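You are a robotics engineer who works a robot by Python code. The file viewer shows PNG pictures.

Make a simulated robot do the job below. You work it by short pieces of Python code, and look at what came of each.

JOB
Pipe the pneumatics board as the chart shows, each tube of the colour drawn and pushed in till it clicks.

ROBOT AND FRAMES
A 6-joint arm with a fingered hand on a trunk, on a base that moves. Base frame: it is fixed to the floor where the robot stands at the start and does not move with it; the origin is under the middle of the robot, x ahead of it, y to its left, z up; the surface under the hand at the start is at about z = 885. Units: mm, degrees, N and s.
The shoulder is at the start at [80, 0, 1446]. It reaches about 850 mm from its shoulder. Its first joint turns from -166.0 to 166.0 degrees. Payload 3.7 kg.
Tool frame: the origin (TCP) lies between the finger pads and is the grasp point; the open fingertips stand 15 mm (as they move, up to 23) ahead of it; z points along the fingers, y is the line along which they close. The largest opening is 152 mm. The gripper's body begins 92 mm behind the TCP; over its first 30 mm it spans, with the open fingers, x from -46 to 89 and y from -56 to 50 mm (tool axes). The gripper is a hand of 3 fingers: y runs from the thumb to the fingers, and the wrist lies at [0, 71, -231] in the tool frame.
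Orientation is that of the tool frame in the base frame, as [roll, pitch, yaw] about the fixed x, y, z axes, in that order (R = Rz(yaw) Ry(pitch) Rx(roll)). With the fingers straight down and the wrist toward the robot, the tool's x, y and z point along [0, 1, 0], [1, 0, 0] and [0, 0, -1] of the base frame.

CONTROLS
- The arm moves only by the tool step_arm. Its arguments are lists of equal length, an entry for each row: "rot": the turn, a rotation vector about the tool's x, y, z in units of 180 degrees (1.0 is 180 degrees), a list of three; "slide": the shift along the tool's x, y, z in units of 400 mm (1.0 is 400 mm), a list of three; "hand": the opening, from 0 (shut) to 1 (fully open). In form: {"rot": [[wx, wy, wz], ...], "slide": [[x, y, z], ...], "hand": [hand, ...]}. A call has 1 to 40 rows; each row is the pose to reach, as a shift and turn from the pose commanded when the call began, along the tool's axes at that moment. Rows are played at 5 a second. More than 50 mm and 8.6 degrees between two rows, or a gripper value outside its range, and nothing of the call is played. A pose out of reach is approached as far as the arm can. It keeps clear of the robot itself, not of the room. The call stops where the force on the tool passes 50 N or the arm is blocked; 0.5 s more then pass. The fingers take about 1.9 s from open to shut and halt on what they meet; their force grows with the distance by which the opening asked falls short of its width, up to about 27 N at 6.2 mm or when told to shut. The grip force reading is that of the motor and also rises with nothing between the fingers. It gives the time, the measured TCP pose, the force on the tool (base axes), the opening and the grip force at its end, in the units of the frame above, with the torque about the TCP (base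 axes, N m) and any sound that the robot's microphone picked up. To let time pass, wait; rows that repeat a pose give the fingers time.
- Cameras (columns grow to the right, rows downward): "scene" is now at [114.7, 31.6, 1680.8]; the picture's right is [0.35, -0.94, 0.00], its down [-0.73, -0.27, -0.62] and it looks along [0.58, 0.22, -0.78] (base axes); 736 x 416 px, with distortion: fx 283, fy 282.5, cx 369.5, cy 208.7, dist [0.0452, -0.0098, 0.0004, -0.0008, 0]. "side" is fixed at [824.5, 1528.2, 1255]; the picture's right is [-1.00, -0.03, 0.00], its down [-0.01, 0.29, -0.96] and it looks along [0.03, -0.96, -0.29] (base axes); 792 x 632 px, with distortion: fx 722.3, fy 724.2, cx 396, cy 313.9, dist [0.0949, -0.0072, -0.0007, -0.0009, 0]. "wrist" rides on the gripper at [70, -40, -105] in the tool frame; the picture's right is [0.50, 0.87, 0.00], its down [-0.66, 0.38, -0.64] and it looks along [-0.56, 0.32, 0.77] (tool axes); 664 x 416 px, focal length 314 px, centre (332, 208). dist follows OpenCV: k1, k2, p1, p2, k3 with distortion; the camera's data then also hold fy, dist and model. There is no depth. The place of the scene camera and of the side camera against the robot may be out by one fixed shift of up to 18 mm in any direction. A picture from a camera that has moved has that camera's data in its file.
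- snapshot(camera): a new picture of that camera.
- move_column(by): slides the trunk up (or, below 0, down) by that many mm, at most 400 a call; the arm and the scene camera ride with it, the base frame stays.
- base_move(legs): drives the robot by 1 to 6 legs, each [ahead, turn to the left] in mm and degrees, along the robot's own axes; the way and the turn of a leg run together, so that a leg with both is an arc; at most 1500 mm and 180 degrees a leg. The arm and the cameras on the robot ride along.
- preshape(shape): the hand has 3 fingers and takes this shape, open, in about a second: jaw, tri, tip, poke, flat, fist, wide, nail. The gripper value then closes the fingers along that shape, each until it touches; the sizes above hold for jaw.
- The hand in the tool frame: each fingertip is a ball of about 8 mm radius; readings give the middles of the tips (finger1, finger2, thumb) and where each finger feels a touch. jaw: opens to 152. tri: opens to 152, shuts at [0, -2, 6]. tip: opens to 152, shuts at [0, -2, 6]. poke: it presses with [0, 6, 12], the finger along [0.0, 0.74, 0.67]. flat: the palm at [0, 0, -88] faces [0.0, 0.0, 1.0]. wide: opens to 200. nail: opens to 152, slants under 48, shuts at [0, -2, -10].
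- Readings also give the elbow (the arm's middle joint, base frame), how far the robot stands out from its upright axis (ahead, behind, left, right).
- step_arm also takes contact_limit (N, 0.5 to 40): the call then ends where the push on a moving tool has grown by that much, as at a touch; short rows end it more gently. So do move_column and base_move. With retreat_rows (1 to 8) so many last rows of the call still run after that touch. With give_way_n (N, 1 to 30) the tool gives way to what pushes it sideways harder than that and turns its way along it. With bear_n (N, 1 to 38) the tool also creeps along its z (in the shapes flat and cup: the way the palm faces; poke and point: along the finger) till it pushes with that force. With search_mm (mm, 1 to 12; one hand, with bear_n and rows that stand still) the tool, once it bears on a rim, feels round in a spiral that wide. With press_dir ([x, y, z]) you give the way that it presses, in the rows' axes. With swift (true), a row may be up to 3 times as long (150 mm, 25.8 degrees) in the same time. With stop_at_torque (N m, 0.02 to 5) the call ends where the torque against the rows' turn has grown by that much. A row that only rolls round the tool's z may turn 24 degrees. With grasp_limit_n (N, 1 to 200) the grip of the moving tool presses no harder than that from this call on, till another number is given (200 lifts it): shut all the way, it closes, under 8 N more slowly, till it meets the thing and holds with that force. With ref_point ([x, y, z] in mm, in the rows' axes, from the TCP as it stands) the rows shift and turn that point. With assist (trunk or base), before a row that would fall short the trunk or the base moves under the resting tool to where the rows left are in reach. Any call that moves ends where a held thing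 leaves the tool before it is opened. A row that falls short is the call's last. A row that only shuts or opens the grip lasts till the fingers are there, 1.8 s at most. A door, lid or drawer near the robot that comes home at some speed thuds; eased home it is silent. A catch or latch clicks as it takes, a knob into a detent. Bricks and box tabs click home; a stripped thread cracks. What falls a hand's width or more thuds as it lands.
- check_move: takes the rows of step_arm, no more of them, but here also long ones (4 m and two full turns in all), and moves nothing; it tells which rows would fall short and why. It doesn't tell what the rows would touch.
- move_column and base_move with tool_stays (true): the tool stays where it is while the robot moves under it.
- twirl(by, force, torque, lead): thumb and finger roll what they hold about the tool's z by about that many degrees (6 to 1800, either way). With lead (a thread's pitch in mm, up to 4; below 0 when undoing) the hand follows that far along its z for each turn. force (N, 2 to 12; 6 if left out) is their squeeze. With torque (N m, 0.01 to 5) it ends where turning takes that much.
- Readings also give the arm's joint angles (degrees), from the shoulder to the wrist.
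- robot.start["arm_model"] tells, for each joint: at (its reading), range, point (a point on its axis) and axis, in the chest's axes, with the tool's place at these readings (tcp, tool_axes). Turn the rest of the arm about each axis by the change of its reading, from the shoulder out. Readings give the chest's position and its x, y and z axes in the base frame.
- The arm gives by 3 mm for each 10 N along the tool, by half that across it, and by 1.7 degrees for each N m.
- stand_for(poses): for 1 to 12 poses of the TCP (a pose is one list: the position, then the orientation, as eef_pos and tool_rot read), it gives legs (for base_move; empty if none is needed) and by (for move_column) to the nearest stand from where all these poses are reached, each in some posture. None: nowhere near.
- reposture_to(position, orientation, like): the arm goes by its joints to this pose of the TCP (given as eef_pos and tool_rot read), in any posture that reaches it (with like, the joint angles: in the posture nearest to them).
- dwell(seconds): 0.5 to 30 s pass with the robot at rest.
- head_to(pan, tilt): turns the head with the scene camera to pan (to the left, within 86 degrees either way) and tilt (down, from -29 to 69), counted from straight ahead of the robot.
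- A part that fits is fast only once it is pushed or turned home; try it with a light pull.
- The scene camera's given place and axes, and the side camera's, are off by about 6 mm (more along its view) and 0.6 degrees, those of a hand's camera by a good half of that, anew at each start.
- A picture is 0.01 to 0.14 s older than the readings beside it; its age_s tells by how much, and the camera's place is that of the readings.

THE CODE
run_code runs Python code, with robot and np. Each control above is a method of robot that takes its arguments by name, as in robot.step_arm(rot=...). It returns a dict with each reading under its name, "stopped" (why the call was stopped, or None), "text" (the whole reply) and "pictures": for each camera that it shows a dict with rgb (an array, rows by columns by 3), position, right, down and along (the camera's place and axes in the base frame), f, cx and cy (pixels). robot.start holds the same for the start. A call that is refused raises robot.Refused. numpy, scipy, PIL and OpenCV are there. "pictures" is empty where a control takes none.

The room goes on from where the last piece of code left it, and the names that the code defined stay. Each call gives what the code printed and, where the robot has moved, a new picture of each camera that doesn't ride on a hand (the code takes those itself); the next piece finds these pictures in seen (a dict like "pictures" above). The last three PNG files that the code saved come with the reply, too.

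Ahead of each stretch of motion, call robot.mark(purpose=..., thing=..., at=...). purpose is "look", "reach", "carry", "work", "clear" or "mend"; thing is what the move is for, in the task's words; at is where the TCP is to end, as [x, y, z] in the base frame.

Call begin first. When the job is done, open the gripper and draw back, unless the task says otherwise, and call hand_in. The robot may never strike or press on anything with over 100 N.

Request:
begin()

```text
The code runs in /workdir/runs/start0.
clock: 0.0
eef_pos: [538.1, -14.7, 922.5]
tool_rot: [180.0, 0.0, 90.0]
ft_force: [0.0, -0.8, -0.7]
moment: [0.04, -0.02, 0.01]
opening: 151.9
gripper_force: 0.0
shape: jaw
fingertips: [[72.9, 41.5, 6.6], [-73.0, 42.5, 5.9], [0.4, -84.0, 5.4]]
joint angles: [1.6, 50.2, 0.0, 24.9, -1.1, -115.2, -1.7]
elbow: [365.6, -2.9, 1254.4]
trunk travel left (down, up): [-806.0, 34.0]
robot x, y, heading: [1.3, 0.1, 0.0]
stands out: [660.0, 268.0, 304.0, 304.0]
chest position: [0.3, -0.4, 1444.7]
chest axes: [[1.0, 0.0, 0.0], [0.0, 1.0, 0.0], [0.0, 0.0, 1.0]]
head pan, tilt: [20.5, 51.6]
at 0 s; pictures: scene, side
```

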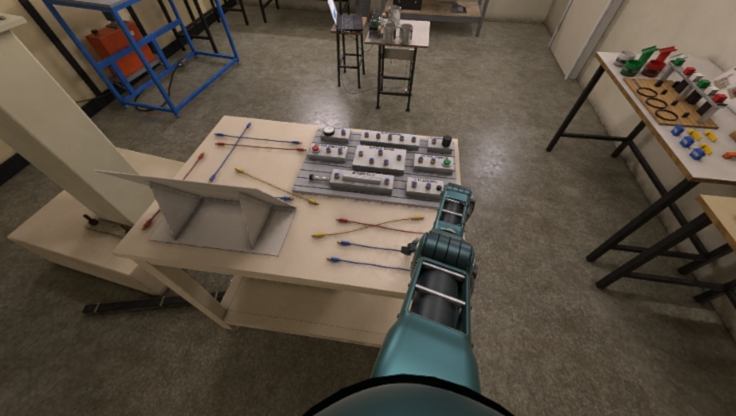

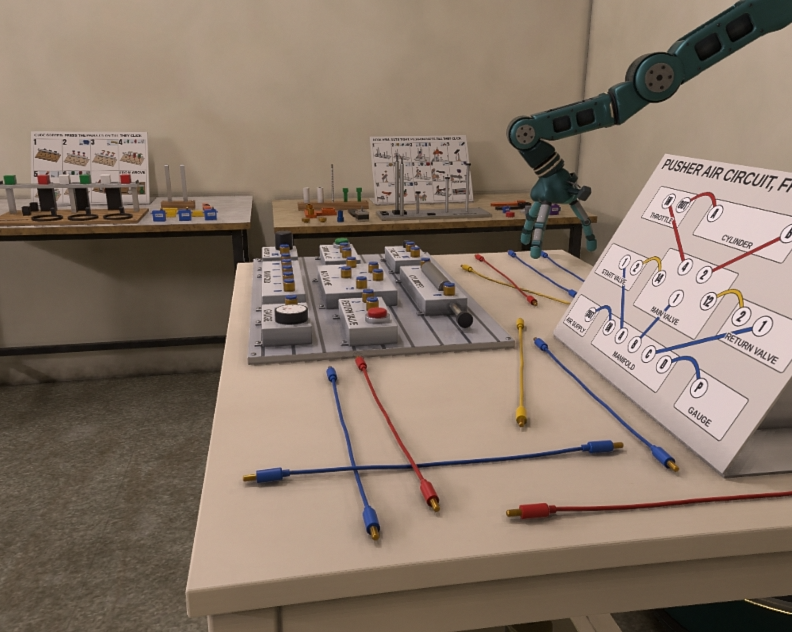

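```python
import numpy as np, cv2, json
from PIL import Image
print(robot.start.keys())
print(robot.start['arm_model'])
for k,v in robot.start['pictures'].items():
    print(k,{a:b for a,b in v.items() if a!='rgb'})
def save(img,name,crop=None,s=1):
    if crop is not None:
        x0,y0,x1,y1=crop; img=img[y0:y1,x0:x1]
    if s!=1: img=cv2.resize(img,None,fx=s,fy=s,interpolation=cv2.INTER_CUBIC)
    Image.fromarray(img).save(name)
P=robot.start['pictures']
save(P['side']['rgb'],'a.png',(540,140,792,490),4)
save(P['scene']['rgb'],'b.png',(90,100,490,310),4)
w=robot.snapshot(camera='wrist')
print(w.keys())
save(w['pictures']['wrist']['rgb'],'c.png',None,2)
print({a:b for a,b in w['pictures']['wrist'].items() if a!='rgb'})
```

```text
dict_keys(['stopped', 'text', 'clock', 'eef_pos', 'tool_rot', 'ft_force', 'moment', 'opening', 'gripper_force', 'shape', 'fingertips', 'joint angles', 'elbow', 'trunk travel left (down, up)', 'robot x, y, heading', 'stands out', 'chest position', 'chest axes', 'head pan, tilt', 'pictures', 'arm_model'])
{'at': [1.61, 50.24, 0.0, 24.94, -1.14, -115.17, -1.72], 'range': [[-164.0, 164.0], [-66.0, 124.0], [0.0, 0.0], [2.0, 147.0], [-164.0, 164.0], [-115.0, 55.0], [-172.0, 172.0]], 'point': [[79.9, 0.0, 98.3], [79.9, 0.0, 0.1], [158.6, -2.2, -65.4], [364.6, -8.0, -191.3], [436.6, -10.0, -246.6], [608.6, -14.8, -292.1], [563.6, -14.8, -345.7]], 'axis': [[0.0, 0.0, -1.0], [-0.0281, -0.9996, 0.0], [0.0, 0.0, 0.0], [-0.0281, -0.9996, 0.0], [0.9664, -0.0271, -0.2557], [-0.023, -0.9996, 0.0192], [-0.6427, 0.0, -0.7661]], 'slides': [False, False, False, False, False, False, False], 'tcp': [537.9, -14.8, -522.7], 'tool_axes': [[0.0, 1.0, 0.0], [1.0, 0.0, 0.0001], [0.0001, 0.0, -1.0]]}
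scene {'position': array([ 114.7,   31.6, 1680.8]), 'right': array([ 0.3503, -0.9366,  0.    ]), 'down': array([-0.7338, -0.2744, -0.6215]), 'along': array([ 0.5821,  0.2177, -0.7834]), 'f': 283.0, 'cx': 369.5, 'cy': 208.7, 'fy': 282.5, 'dist': array([ 0.0452, -0.0098,  0.0004, -0.0008,  0.    ]), 'model': 'radial', 'age_s': 0.023}
wrist {'position': array([ 498. ,   54.4, 1027. ]), 'right': array([0.8662, 0.4997, 0.0011]), 'down': array([ 0.3819, -0.6635,  0.6433]), 'along': array([ 0.3222, -0.5568, -0.7656]), 'f': 313.6, 'cx': 332.0, 'cy': 208.0, 'age_s': 0.046}
side {'position': array([ 824.5, 1528.2, 1255. ]), 'right': array([-0.9995, -0.0306,  0.    ]), 'down': array([-0.0088,  0.2886, -0.9574]), 'along': array([ 0.0293, -0.957 , -0.2888]), 'f': 722.3, 'cx': 396.0, 'cy': 313.9, 'fy': 724.2, 'dist': array([ 0.0949, -0.0072, -0.0007, -0.0009,  0.    ]), 'model': 'radial', 'age_s': 0.099}
dict_keys(['stopped', 'text', 'taken', 'pictures'])
{'position': array([ 498. ,   54.4, 1027. ]), 'right': array([0.8662, 0.4997, 0.0011]), 'down': array([ 0.3819, -0.6635,  0.6433]), 'along': array([ 0.3222, -0.5568, -0.7656]), 'f': 313.6, 'cx': 332.0, 'cy': 208.0, 'age_s': 0.046}
at 0 s; pictures: a.png, b.png, c.png
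```

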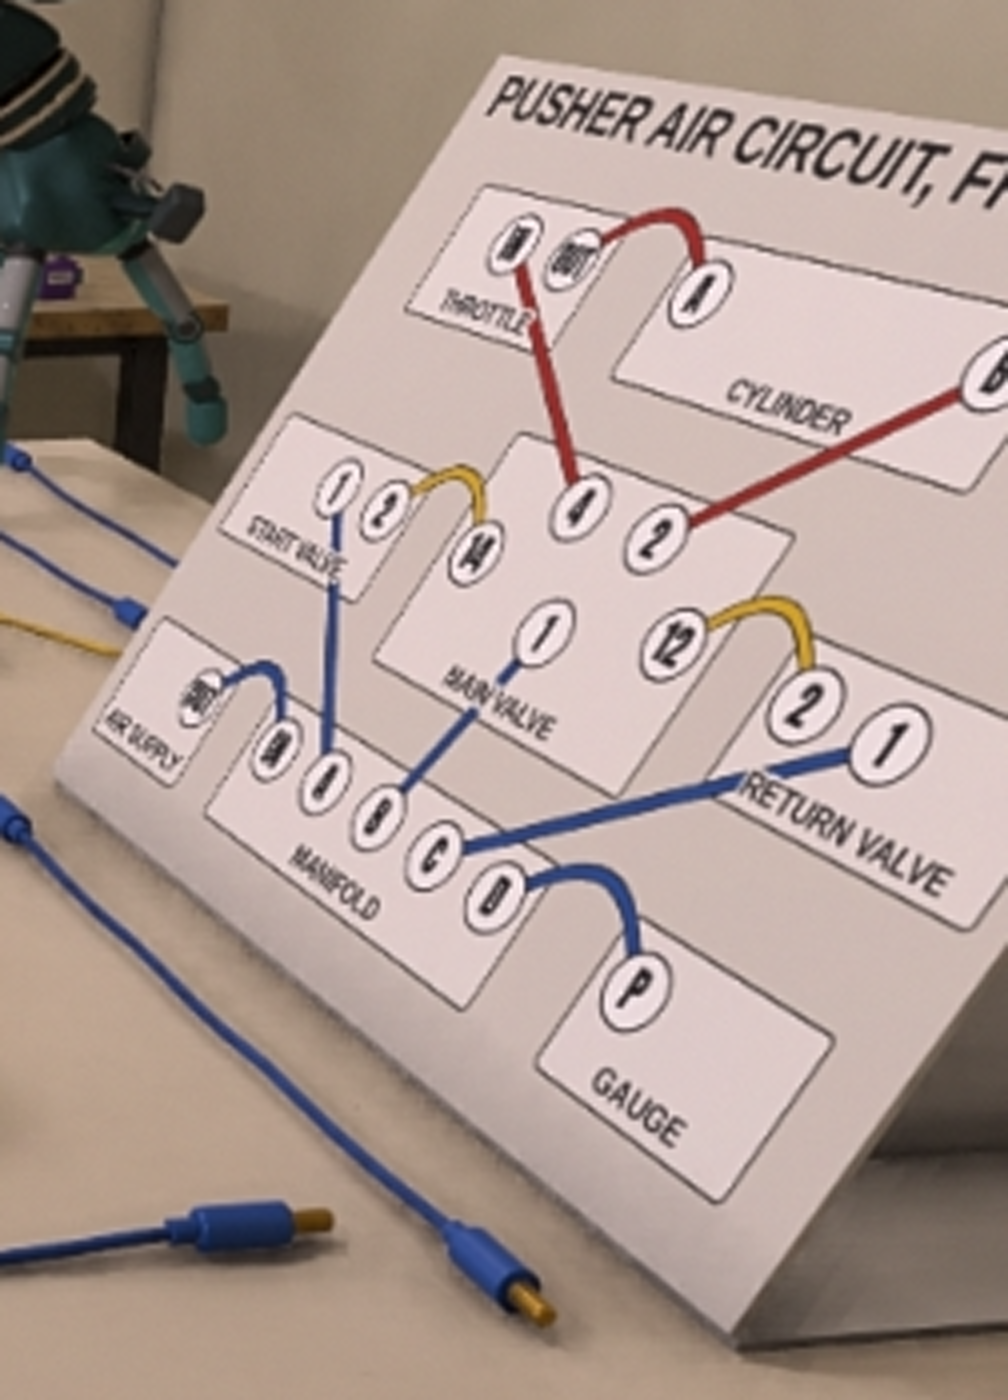

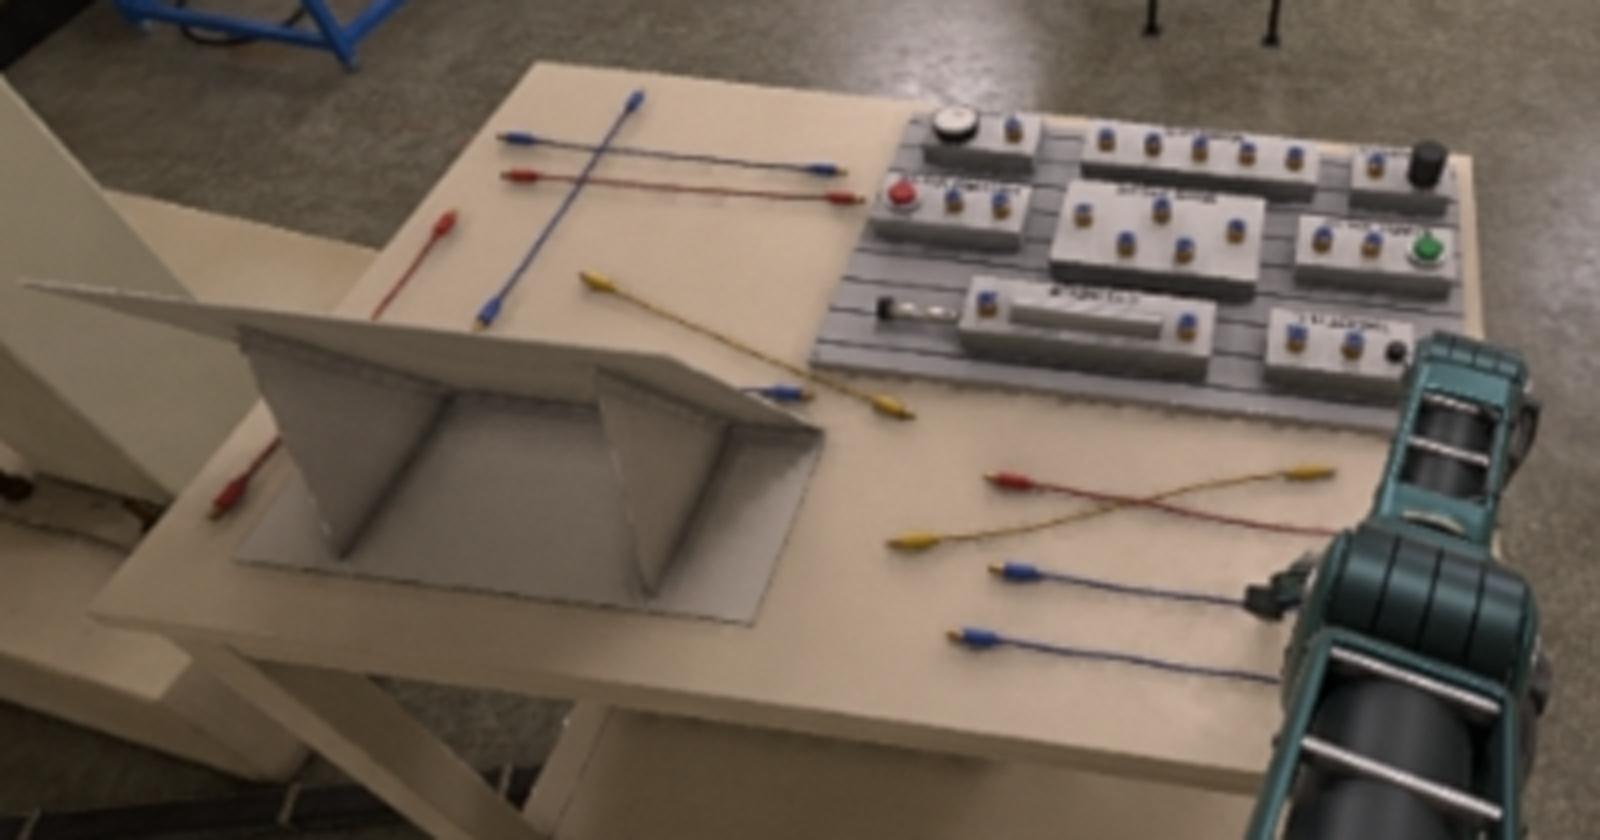

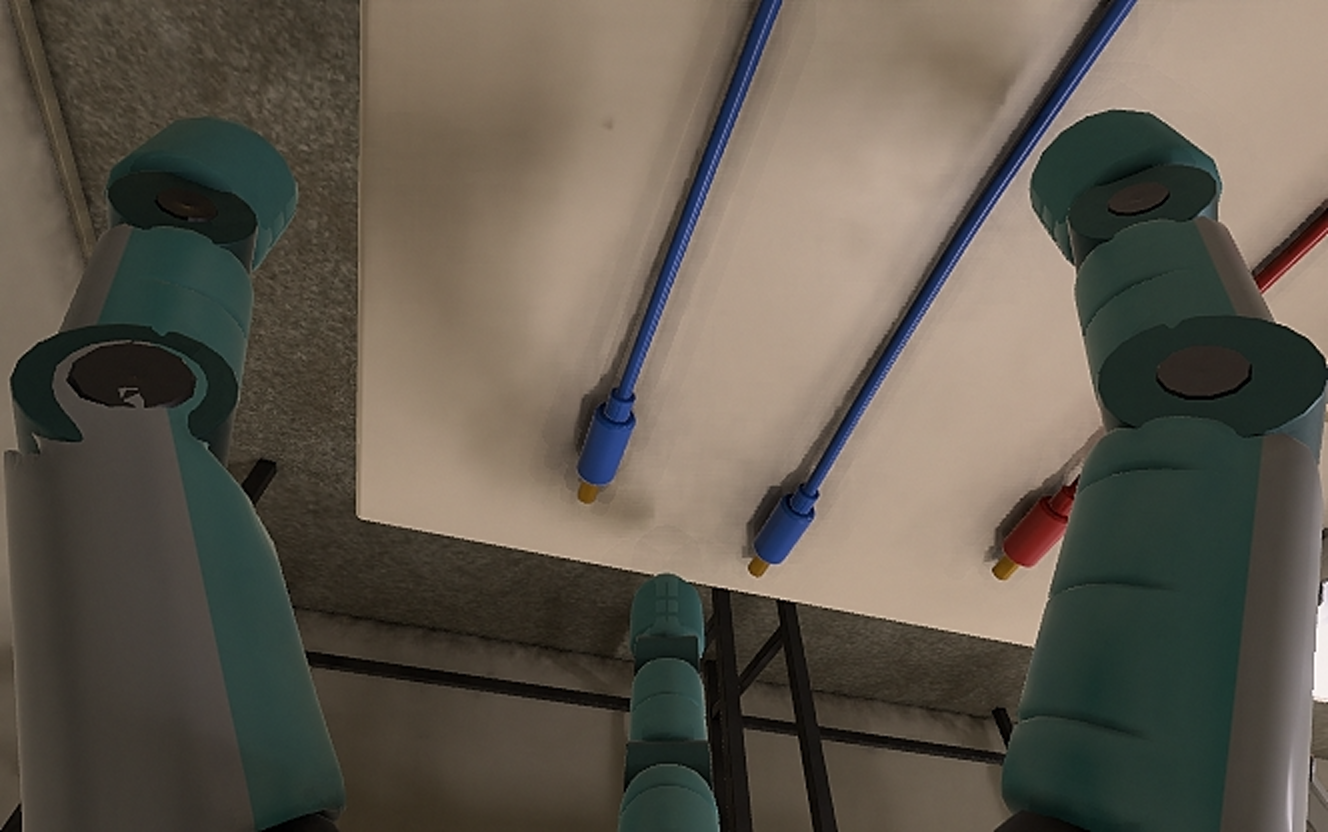

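```python
import time, datetime
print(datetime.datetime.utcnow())
from scipy.spatial.transform import Rotation as Rot
def camK(c):
    K=np.array([[c['f'],0,c['cx']],[0,c.get('fy',c['f']),c['cy']],[0,0,1.]])
    D=np.array(c.get('dist',np.zeros(5)),float)
    R=np.array([c['right'],c['down'],c['along']],float)
    U,_,Vt=np.linalg.svd(R); R=U@Vt
    return K,D,R,np.array(c['position'],float)
def proj(c,X):
    K,D,R,p=camK(c); X=np.atleast_2d(np.array(X,float))
    Xc=(X-p)@R.T
    uv,_=cv2.projectPoints(Xc.reshape(-1,1,3),np.zeros(3),np.zeros(3),K,D)
    return uv.reshape(-1,2)
def ray(c,uv):
    K,D,R,p=camK(c)
    n=cv2.undistortPoints(np.array(uv,float).reshape(-1,1,2),K,D).reshape(-1,2)
    d=np.c_[n,np.ones(len(n))]@R
    return p,d/np.linalg.norm(d,axis=1,keepdims=True)
def onz(c,uv,z):
    p,d=ray(c,uv); t=(z-p[2])/d[:,2]; return p+d*t[:,None]
def tri(obs):
    A=np.zeros((3,3));b=np.zeros(3);L=[]
    for c,uv in obs:
        p,d=ray(c,uv);d=d[0];M=np.eye(3)-np.outer(d,d);A+=M;b+=M@p;L.append((M,p))
    X=np.linalg.solve(A,b)
    return X,[np.linalg.norm(M@(X-p)) for M,p in L]
np.set_printoptions(precision=1,suppress=True,linewidth=160)
def avg(cam,n=6):
    ims=[robot.snapshot(camera=cam)['pictures'][cam] for _ in range(n)]
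    c=dict(ims[0]); c['rgb']=np.mean([i['rgb'].astype(float) for i in ims],0).round().astype(np.uint8); return c
S0=avg('scene'); D0=avg('side'); W0=avg('wrist',3)
save(D0['rgb'],'a.png',(235,225,525,375),5)
save(D0['rgb'],'b.png',(440,90,640,320),5)
save(S0['rgb'],'c.png',(285,118,470,215),8)
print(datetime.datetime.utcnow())
```

```text
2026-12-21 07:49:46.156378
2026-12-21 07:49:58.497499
at 0 s; pictures: a.png, b.png, c.png
```

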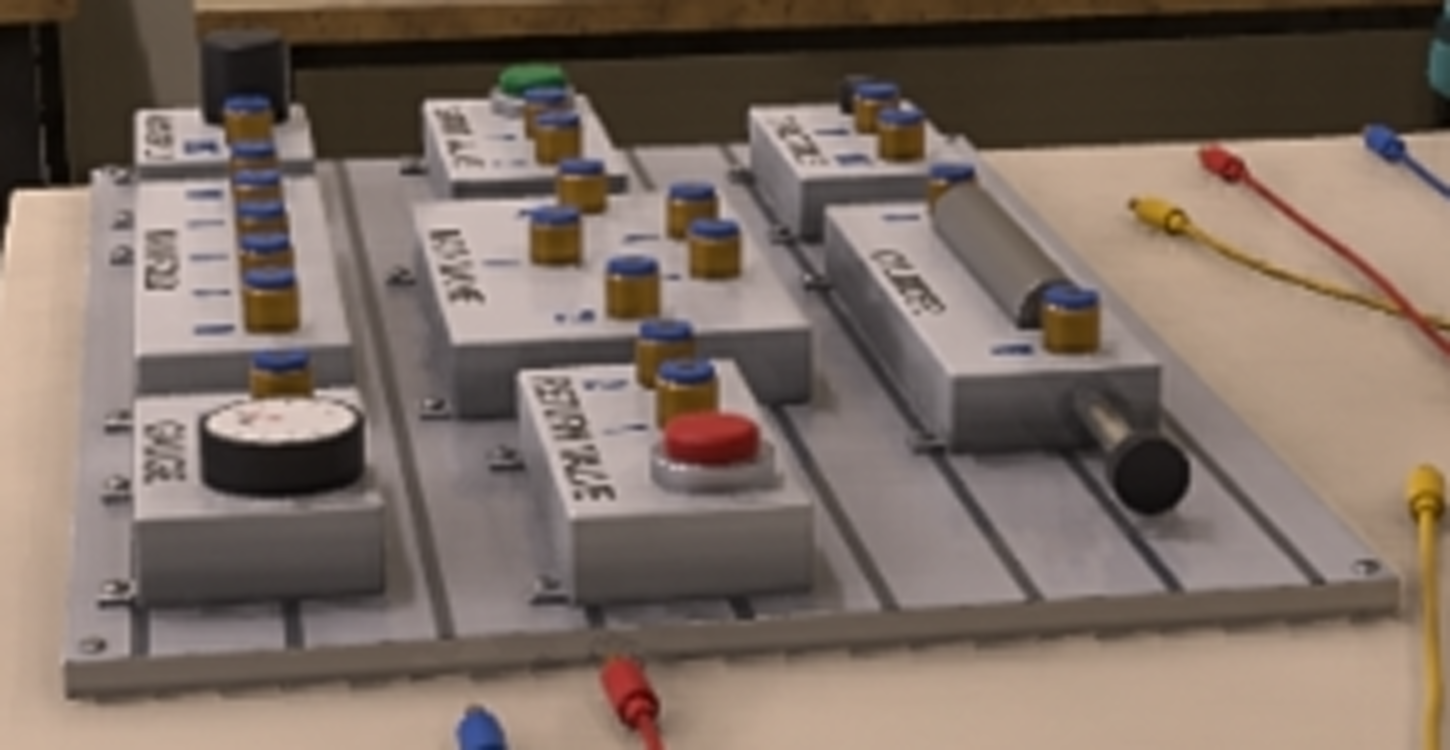

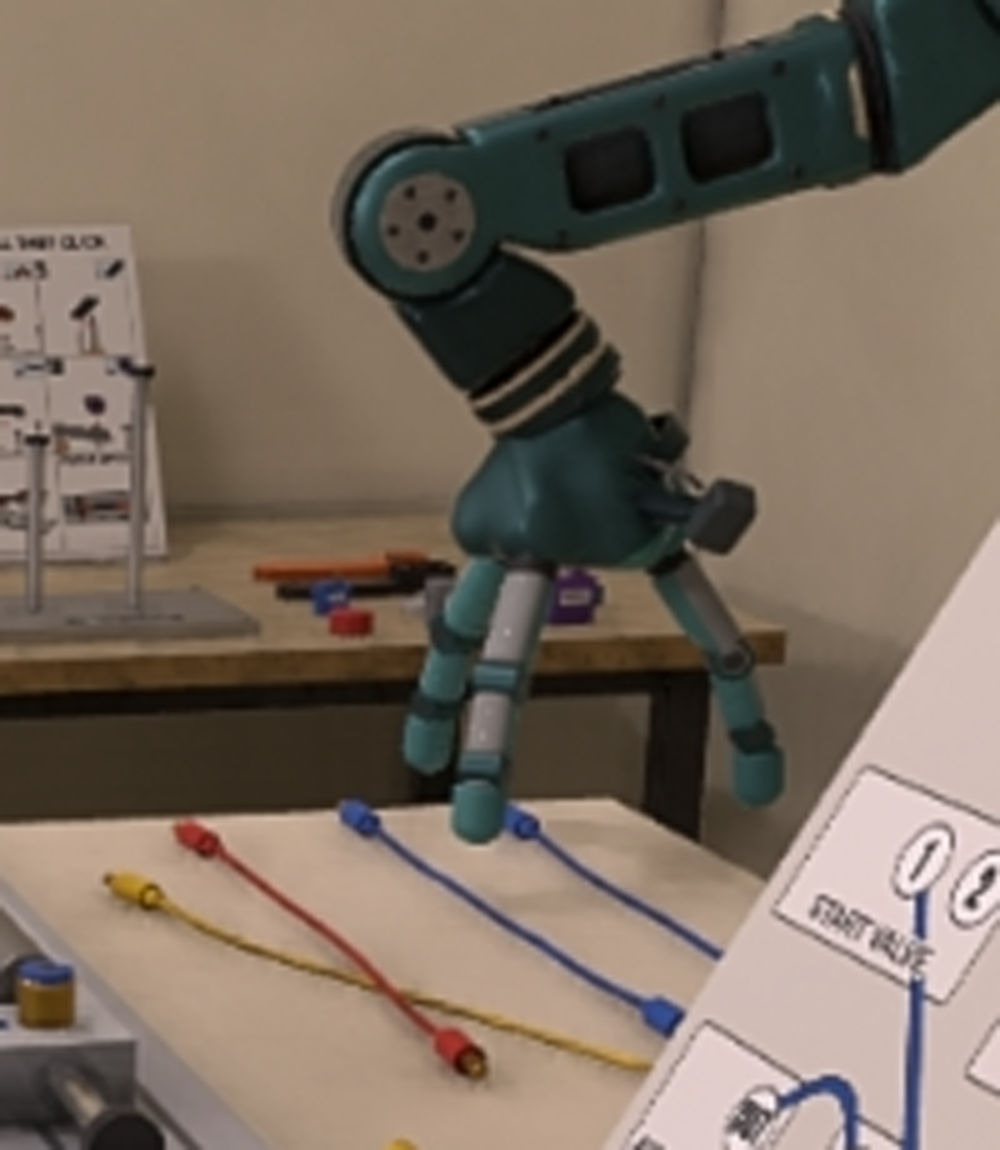

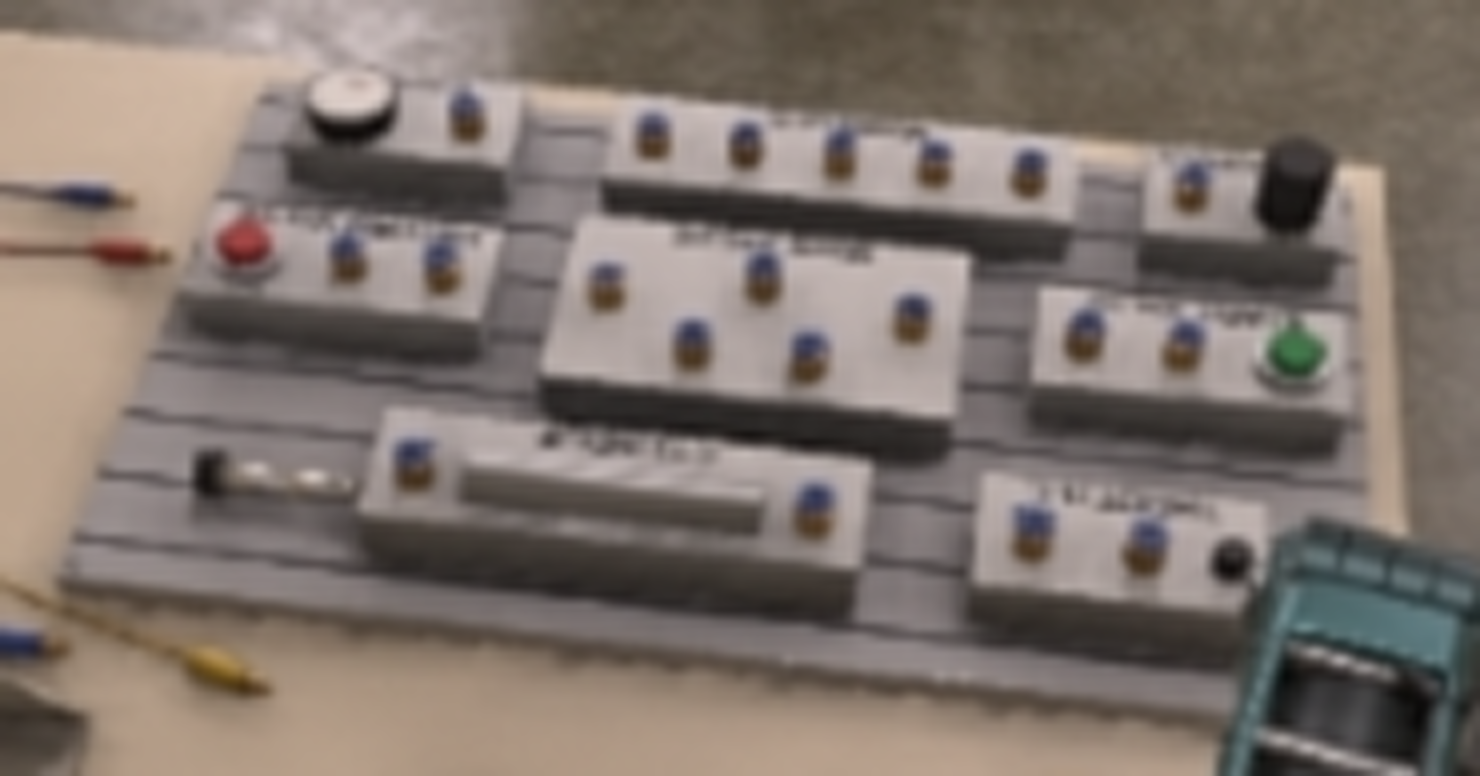

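```python
def uc(p,o,s): return np.array(o)+(np.array(p,float)+.5)/s-.5
sc={'P':(466,103),'D':(653,124),'C':(746,134),'B':(841,143),'A':(935,152),'IN':(1029,161),'SUP':(1191,173),'R1':(347,246),'R2':(441,256),'M12':(606,274),'M1':(763,265),'M14':(912,305),'M2':(692,331),'M4':(809,344),'S2':(1085,323),'S1':(1184,333),'CB':(414,451),'CA':(816,496),'TO':(1032,519),'TI':(1147,532)}
sd={'P':(281,358),'D':(270,275),'C':(266,240),'B':(261,207),'A':(256,177),'IN':(252,148),'SUP':(247,102),'R1':(686,368),'R2':(665,327),'M12':(632,263),'M1':(555,213),'M14':(581,165),'M2':(714,226),'M4':(691,190),'S2':(557,118),'S1':(546,94),'CB':(1070,293),'CA':(951,171),'TO':(899,114),'TI':(875,89)}
port0={}
for k in sc:
    X,e=tri([(S0,uc(sc[k],(285,118),8)),(D0,uc(sd[k],(235,225),5))]); port0[k]=X
    print(k,X,np.round(e,1))
print('table corners scene',onz(S0,[uc(p,(90,100),4) for p in [(535,62),(1470,156),(90,612)]],885))
print('table corners side',onz(D0,[(187,590),(237,263),(562,250)],885))
print(tri([(S0,uc((535,62),(90,100),4)),(D0,(187,590))]))
print('wrist table corner',onz(W0,[(358/2,517/2),(362/2,0),(1030/2,645/2)],885))
print('wrist plugs',onz(W0,np.array([(586,498),(598,470),(615,415),(757,572),(800,510),(1000,575)])/2,891))
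print('tips side proj',proj(D0,[[538+42,-14.7+73,916.5],[538+42,-14.7-73,916.5],[538-84,-14.7,916.5]]), [uc(p,(440,90),5) for p in [(478,820),(428,752),(757,783)]])
save(D0['rgb'],'a.png',(230,330,792,560),3)
save(S0['rgb'],'b.png',(130,112,330,240),8)
save(S0['rgb'],'c.png',(300,195,440,280),10)
```

```text
P [1010.4  483.1  960.6] [6.9 6.9]
D [1029.9  386.   960.8] [8. 8.]
C [1039.4  338.2  960.7] [8.2 8.2]
B [1049.5  290.1  960.8] [8.3 8.3]
A [1059.5  242.8  960.8] [8.5 8.5]
IN [1069.2  195.8  961.1] [8.8 8.8]
SUP [1085.4  116.4  962.7] [8.5 8.5]
R1 [886.7 491.2 960.5] [8. 8.]
R2 [896.1 445.1 960.6] [8.1 8.1]
M12 [912.5 364.9 960.7] [8.4 8.4]
M1 [945.  295.7 961.2] [8.3 8.3]
M14 [942.6 219.1 961.3] [8.6 8.6]
M2 [888.2 311.3 961. ] [8.2 8.2]
M4 [899.4 256.5 960.9] [8.5 8.5]
S2 [959.1 138.3 961.8] [9.1 9.1]
S1 [968.   92.7 962.1] [9.1 9.1]
CB [767.9 400.  961.4] [8.3 8.3]
CA [805.2 221.4 961.2] [8.4 8.4]
TO [824.6 127.7 962.7] [9.1 9.1]
TI [834.7  78.6 962.7] [9.2 9.2]
table corners scene [[ 996.7 1104.9  885. ]
 [1214.5   27.8  885. ]
 [ 262.7  940.7  885. ]]
table corners side [[1001.4 1047.3  885. ]
 [1239.2  -90.1  885. ]
 [ 465.9 -259.2  885. ]]
(array([ 983.9, 1081.3,  905.8]), [np.float64(7.125830195986353), np.float64(7.125830195986605)])
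wrist table corner [[ 489.7 -140.1  885. ]
 [ 456.5   11.9  885. ]
 [ 757.1  -81.6  885. ]]
wrist plugs [[550.8 -86.4 891. ]
 [548.5 -73.2 891. ]
 [543.  -51.1 891. ]
 [620.6 -91.1 891. ]
 [613.3 -57.  891. ]
 [697.5 -48.9 891. ]]
tips side proj [[536.1 266.3]
 [526.1 251.7]
 [590.2 258.8]] [array([535.2, 253.6]), array([525.2, 240. ]), array([591. , 246.2])]
at 0 s; pictures: a.png, b.png, c.png
```

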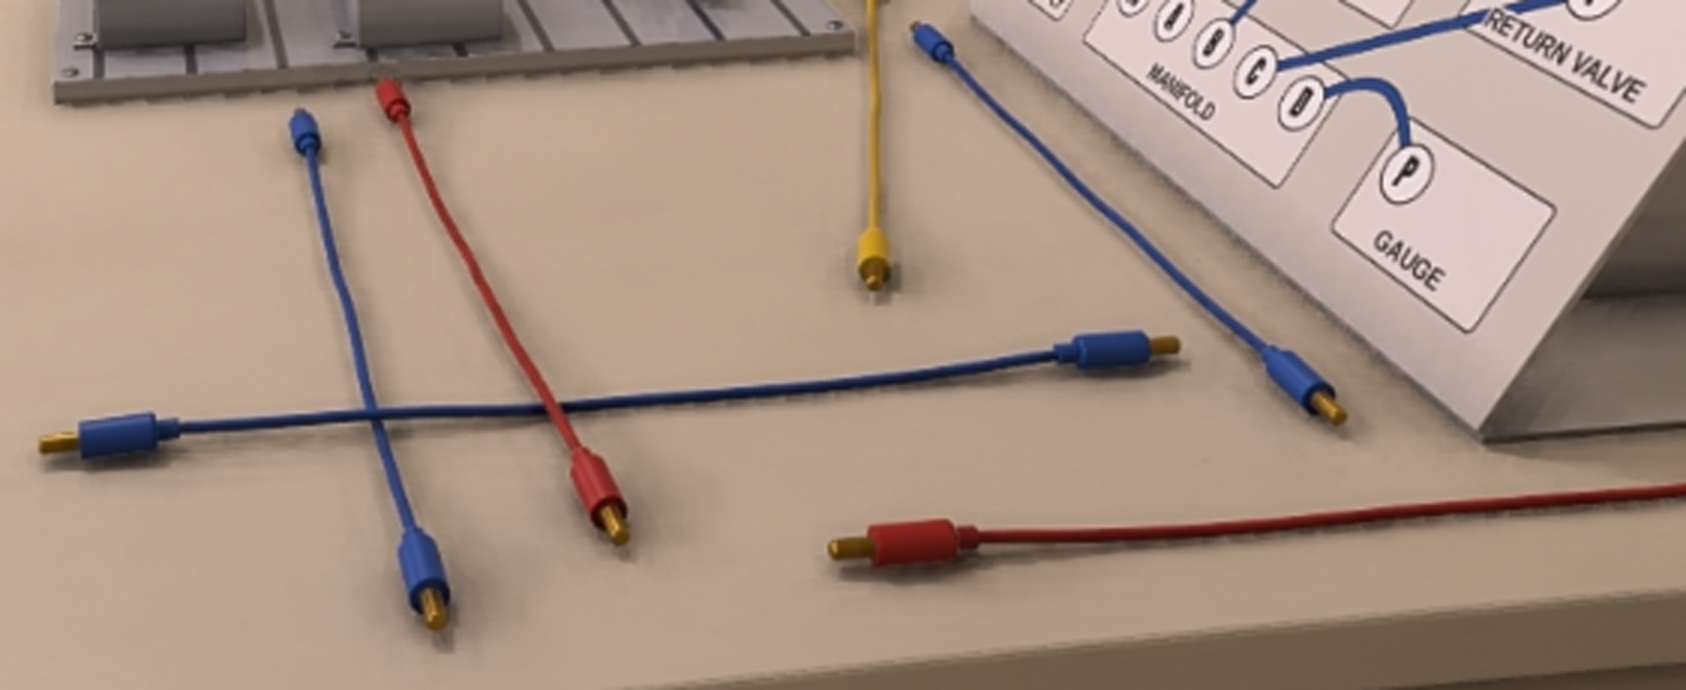

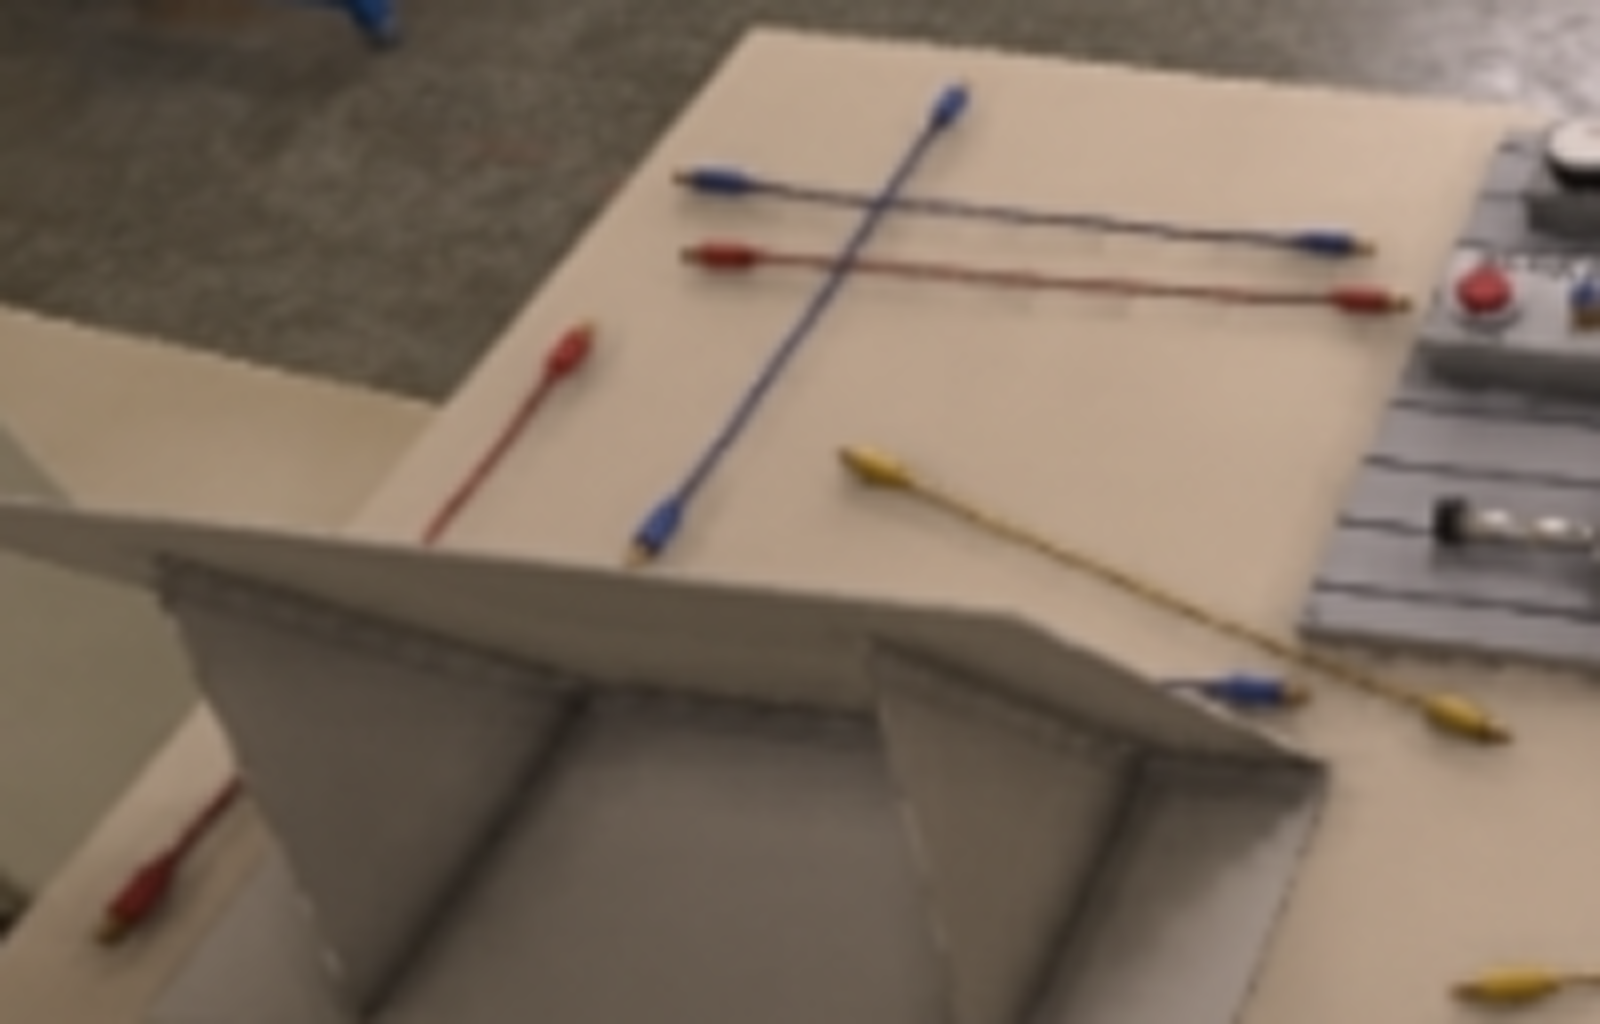

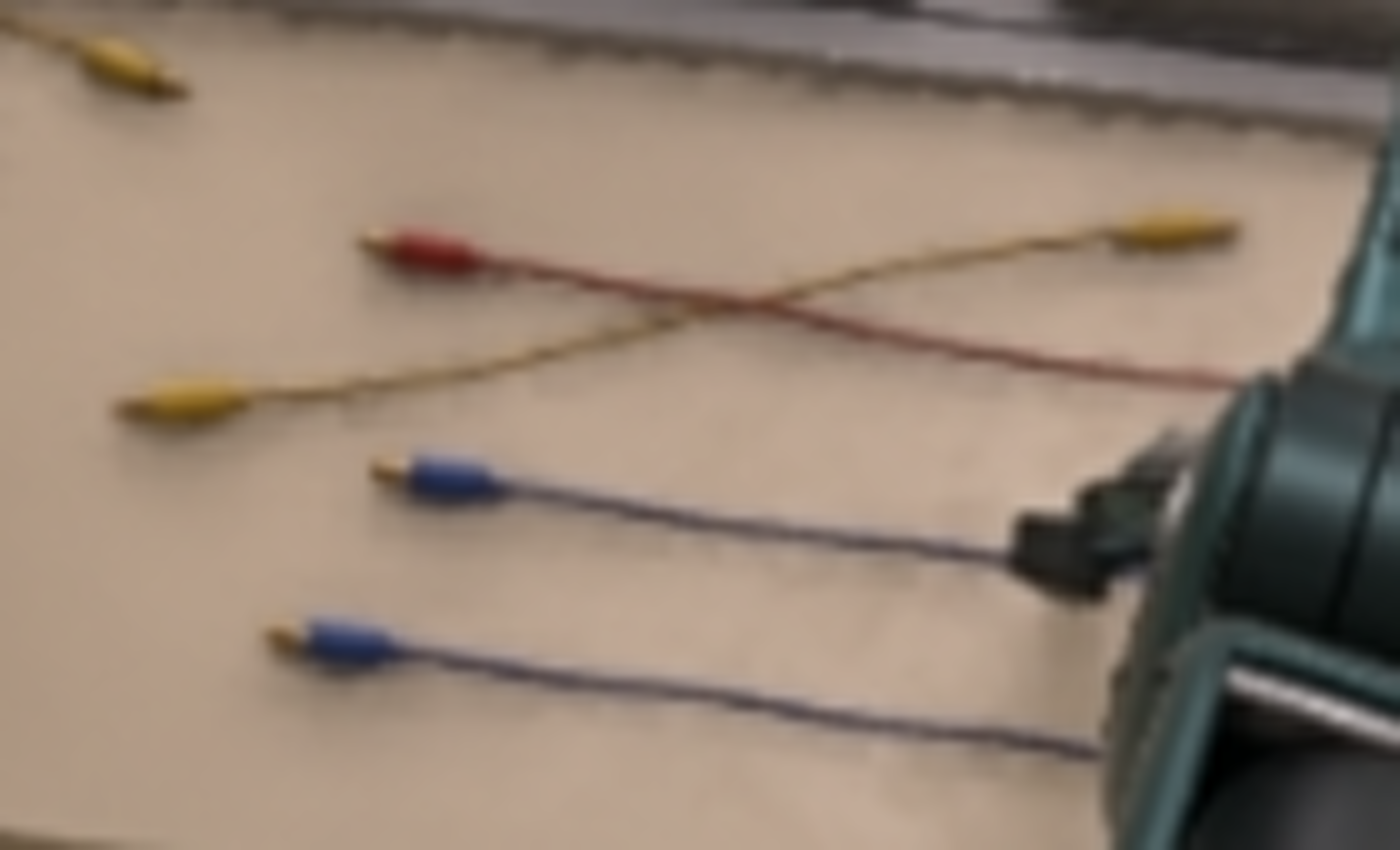

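```python
print('floor pts',onz(S0,[(548,151),(572,268),(598,286),(378,108),(408,110),(340,86),(360,86),(176,117),(125,108),(82,310),(225,328),(660,306),(570,80),(547,32),(10,240),(150,300)],0))
AM=robot.start['arm_model']
JI=[0,1,3,4,5,6]
AX=np.array([AM['axis'][i] for i in JI]); AX/=np.linalg.norm(AX,axis=1,keepdims=True)
PT=np.array([AM['point'][i] for i in JI]); Q0=np.array([AM['at'][i] for i in JI]); RNG=np.array([AM['range'][i] for i in JI])
T0=np.eye(4); T0[:3,:3]=np.array(AM['tool_axes']).T; T0[:3,3]=AM['tcp']
def rotm(ax,deg):
    a=np.radians(deg); x,y,z=ax; K=np.array([[0,-z,y],[z,0,-x],[-y,x,0]]); return np.eye(3)+np.sin(a)*K+(1-np.cos(a))*K@K
def fk_all(q):
    T=np.eye(4); Ts=[]
    for i in range(6):
        R=rotm(AX[i],q[i]-Q0[i]); M=np.eye(4); M[:3,:3]=R; M[:3,3]=PT[i]-R@PT[i]; T=T@M; Ts.append(T)
    return Ts
def fk(q): return fk_all(q)[-1]@T0
Tz=fk_all(np.zeros(6))
for i in range(6): print(i,(Tz[i]@np.r_[PT[i],1])[:3],np.round(Tz[i][:3,:3]@AX[i],3).tolist())
print(np.round(fk(np.zeros(6)),3).tolist())
print(np.linalg.inv(T0)@np.r_[PT[4],1], np.round(T0[:3,:3].T@AX[5],4).tolist())
save(S0['rgb'],'a.png',None,2)
```

```text
floor pts [[ 2532.7  -756.4     0. ]
 [ 1363.8  -883.2     0. ]
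 [ 1288.  -1019.2    -0. ]
 [ 2660.8   888.3     0. ]
 [ 2734.6   583.3     0. ]
 [ 2924.7  1441.7     0. ]
 [ 3005.9  1228.3     0. ]
 [ 1781.5  2701.2     0. ]
 [ 1719.5  3273.8     0. ]
 [   92.8  1780.6     0. ]
 [  280.2   957.1     0. ]
 [ 1279.4 -1330.2     0. ]
 [ 3930.8  -990.7     0. ]
 [ 5279.9  -748.2     0. ]
 [  274.1  2652.9     0. ]
 [  264.4  1470.9     0. ]]
0 [79.9  0.  98.3] [0.0, 0.0, -1.0]
1 [79.9  0.   0.1] [-0.0, -1.0, -0.0]
2 [ 114.9    0.  -341.3] [-0.0, -1.0, -0.0]
3 [  79.9    0.  -425. ] [0.0, 0.0, -1.0]
4 [  79.9    0.1 -603. ] [-0.0, -1.0, -0.0]
5 [  79.9    0.1 -673. ] [0.0, -0.0, -1.0]
[[0.0, 0.766, 0.643, 174.001], [1.0, -0.0, -0.0, 0.041], [-0.0, 0.643, -0.766, -825.102], [0.0, 0.0, 0.0, 1.0]]
[   0.    70.7 -230.6    1. ] [0.0, -0.6428, 0.766]
at 0 s; pictures: a.png
```

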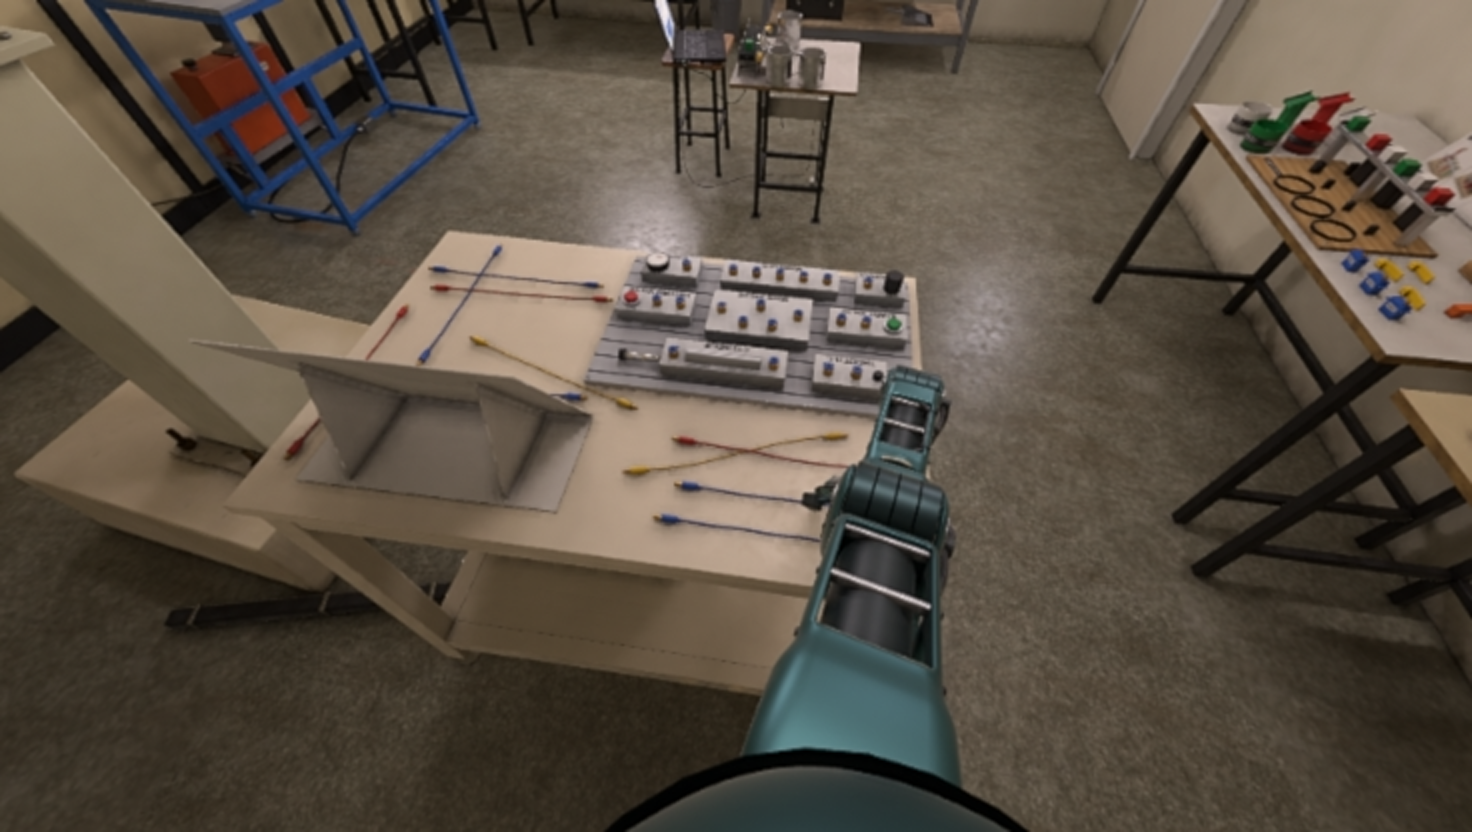

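```python
from scipy.optimize import least_squares
def adj(c,p):
    c2=dict(c); K,D,R,pos=camK(c); R2=R@Rot.from_rotvec(np.radians(p[3:6])).as_matrix().T
    c2['right'],c2['down'],c2['along']=R2; c2['position']=pos+p[:3]; return c2
s1=lambda p:('D',uc(p,(230,330),3)); s2=lambda p:('D',uc(p,(440,90),5)); c1=lambda p:('S',uc(p,(130,112),8)); c2_=lambda p:('S',uc(p,(300,195),10)); w1=lambda p:('W',uc(p,(0,0),2))
PL={'bA_l':[s1((424,573)),c1((716,181))],'bA_r':[s1((304,133)),c1((1324,243))],'rA_l':[s1((599,486)),c1((722,257))],'rA_r':[s1((393,99)),c1((1360,300))],
'bB_f':[s1((119,435)),c1((950,104))],'bB_n':[s1((1111,349)),c1((658,526))],'yL_l':[s1((873,251)),c1((874,468))],'yL_r':[('D',np.array([520.5,325.5])),c1((1456,715))],
'bC_r':[s1((934,41)),c1((1246,690))],'bC_l':[s1((1297,380))],'rB_f':[s1((912,542)),c1((570,352))],'rB_n':[c1((138,897))],
'rN_l':[s2((459,1051)),c2_((428,252))],'rN_r':[s2((196,838)),w1((1035,533))],'yN_r':[s2((136,891)),c2_((1164,231))],'yN_l':[c2_((190,402))],
'b2_l':[s2((665,1015)),c2_((448,478))],'b2_r':[s2((358,818)),w1((783,530))],'b1_l':[c2_((346,640))],'b1_r':[s2((518,822)),w1((605,445))]}
PO={k:[('S',uc(sc[k],(285,118),8)),('D',uc(sd[k],(235,225),5))] for k in sc}
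TIPS=[([538.1+41.5,-14.7+72.9,922.5-6.6],uc((478,820),(440,90),5)),([538.1+42.5,-14.7-73,922.5-5.9],uc((428,752),(440,90),5)),([538.1-84,-14.3,922.5-5.4],uc((757,783),(440,90),5))]
names=list(PL)+list(PO); OB={**PL,**PO}
base={'S':S0,'D':D0,'W':W0}
x0=np.r_[np.zeros(21),892,945,np.concatenate([onz(base[OB[n][0][0]],OB[n][0][1],892 if n in PL else 945)[0,:2] for n in names])]
def cams_(x): return {'S':adj(S0,np.r_[x[0:3]+x[18:21],x[3:6]]),'D':adj(D0,np.r_[x[6:9]+x[18:21],x[9:12]]),'W':adj(W0,x[12:18])}
def res(x):
    C=cams_(x); r=[x[0:3]/5,x[3:6]/.5,x[6:9]/5,x[9:12]/.5,x[12:15]/2.5,x[15:18]/.3,x[18:21]/10,[(x[21]-892)/2]]
    for i,n in enumerate(names):
        X=np.r_[x[23+2*i:25+2*i],x[21] if n in PL else x[22]]
        for c,uv in OB[n]: r.append((proj(C[c],X)[0]-uv)/(1.5 if c=='W' else .4))
    for X,uv in TIPS: r.append((proj(C['D'],X)[0]-uv)/.5)
    return np.concatenate(r)
o=least_squares(res,x0); x=o.x; print(o.cost,np.round(x[:23],2).tolist())
CAL0=cams_(x); pts={n:np.r_[x[23+2*i:25+2*i],x[21] if n in PL else x[22]] for i,n in enumerate(names)}
ZT=x[21]-7
cn=onz(CAL0['W'],[(358/2,517/2),(362/2,0),(1030/2,645/2)],ZT); cs=onz(CAL0['S'],[uc(p,(90,100),4) for p in [(535,62),(1470,156),(90,612)]],ZT); cd=onz(CAL0['D'],[(187,590),(237,263),(562,250)],ZT)
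print(cn,cs,cd,sep='\n')
th=np.arctan2(*(cs[0]-cs[2])[[1,0]]); print(np.degrees(th), np.degrees(np.arctan2(*(cs[1]-cn[0])[[1,0]])),np.degrees(np.arctan2(*(cs[2]-cn[0])[[1,0]]))-90)
TH=np.radians(12.0); E1=np.array([np.cos(TH),np.sin(TH),0]); E2=np.array([-np.sin(TH),np.cos(TH),0]); UP=np.array([0,0,1.]); O=np.array([cn[0,0],cn[0,1],0])
RT=np.array([E1,E2,UP]).T
def tt(X): return (np.array(X,float)-O)@RT
def tw(a): return np.array(a,float)@RT.T+O
for n in names: print(n,pts[n],tt(pts[n]))
print(tt(cs),tt(cd))
save(D0['rgb'],'a.png',(600,520,792,632),6)
```

```text
29.10649300605147 [3.93, -0.71, -1.11, -0.42, -0.1, -0.37, -3.57, -0.4, -1.74, 0.51, -0.06, -0.03, -1.37, 0.74, -0.3, 0.04, 0.01, -0.05, 1.42, -4.45, -11.42, 889.97, 940.56]
[[ 488.  -141.4  883. ]
 [ 454.6   12.2  883. ]
 [ 758.5  -82.4  883. ]]
[[ 991.7 1065.9  883. ]
 [1209.5    9.9  883. ]
 [ 272.   909.7  883. ]]
[[ 992.2 1065.   883. ]
 [1209.7   13.1  883. ]
 [ 488.6 -134.6  883. ]]
12.248199066350676 11.842835297212213 11.612825143700604
bA_l [860.3 984.7 890. ] [ 598.2 1024.1  890. ]
bA_r [932.9 656.5 890. ] [601.  687.9 890. ]
rA_l [809.8 937.8 890. ] [539.2 988.7 890. ]
rA_r [897.7 615.5 890. ] [558.1 655.2 890. ]
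bB_f [962.1 910.3 890. ] [682.4 930.1 890. ]
bB_n [633.8 842.6 890. ] [347.1 932.1 890. ]
yL_l [704.1 769.2 890. ] [400.7 845.7 890. ]
yL_r [660.9 442.7 890. ] [290.6 535.4 890. ]
bC_r [643.2 532.3 890. ] [291.9 626.7 890. ]
bC_l [578.  861.8 890. ] [296.6 962.5 890. ]
rB_f [719.6 964.1 890. ] [ 456.4 1033.2  890. ]
rB_n [387.9 892.8 890. ] [ 117.1 1032.4  890. ]
rN_l [623.3 303.5 890. ] [224.9 407.  890. ]
rN_r [688.4 -26.5 890. ] [219.9  70.7 890. ]
yN_r [720.5  70.7 890. ] [271.5 159.1 890. ]
yN_l [540.9 351.3 890. ] [154.1 470.9 890. ]
b2_l [543.8 260.2 890. ] [138.1 381.3 890. ]
b2_r [613.4 -67.5 890. ] [138.   46.2 890. ]
b1_l [479.3 267.4 890. ] [ 76.5 401.7 890. ]
b1_r [543.9 -62.2 890. ] [ 71.1  65.9 890. ]
P [1014.8  468.2  940.6] [642.  486.8 940.6]
D [1034.8  370.5  940.6] [641.3 387.  940.6]
C [1044.4  322.9  940.6] [640.7 338.5 940.6]
B [1054.5  274.7  940.6] [640.6 289.2 940.6]
A [1064.5  227.5  940.6] [640.6 240.9 940.6]
IN [1074.3  180.2  940.6] [640.4 192.6 940.6]
SUP [1090.8   99.6  940.6] [639.7 110.4 940.6]
R1 [890.7 477.1 940.6] [522.5 521.2 940.6]
R2 [900.2 431.  940.6] [522.2 474.1 940.6]
M12 [916.7 350.8 940.6] [521.6 392.3 940.6]
M1 [949.3 281.1 940.6] [539.  317.4 940.6]
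M14 [946.9 204.7 940.6] [520.8 243.1 940.6]
M2 [892.1 297.6 940.6] [486.5 345.4 940.6]
M4 [903.4 242.8 940.6] [486.2 289.4 940.6]
S2 [963.7 123.4 940.6] [520.3 160.1 940.6]
S1 [972.6  77.5 940.6] [519.5 113.4 940.6]
CB [771.6 387.3 940.6] [387.3 458.2 940.6]
CA [808.8 208.8 940.6] [386.6 275.9 940.6]
TO [828.7 113.9 940.6] [386.3 178.9 940.6]
TI [838.8  64.7 940.6] [385.9 128.6 940.6]
[[ 743.7 1076.2  883. ]
 [ 737.2   -2.   883. ]
 [   7.3 1073.   883. ]] [[ 744.  1075.2  883. ]
 [ 738.     1.1  883. ]
 [   1.9    6.5  883. ]]
at 0 s; pictures: a.png
```

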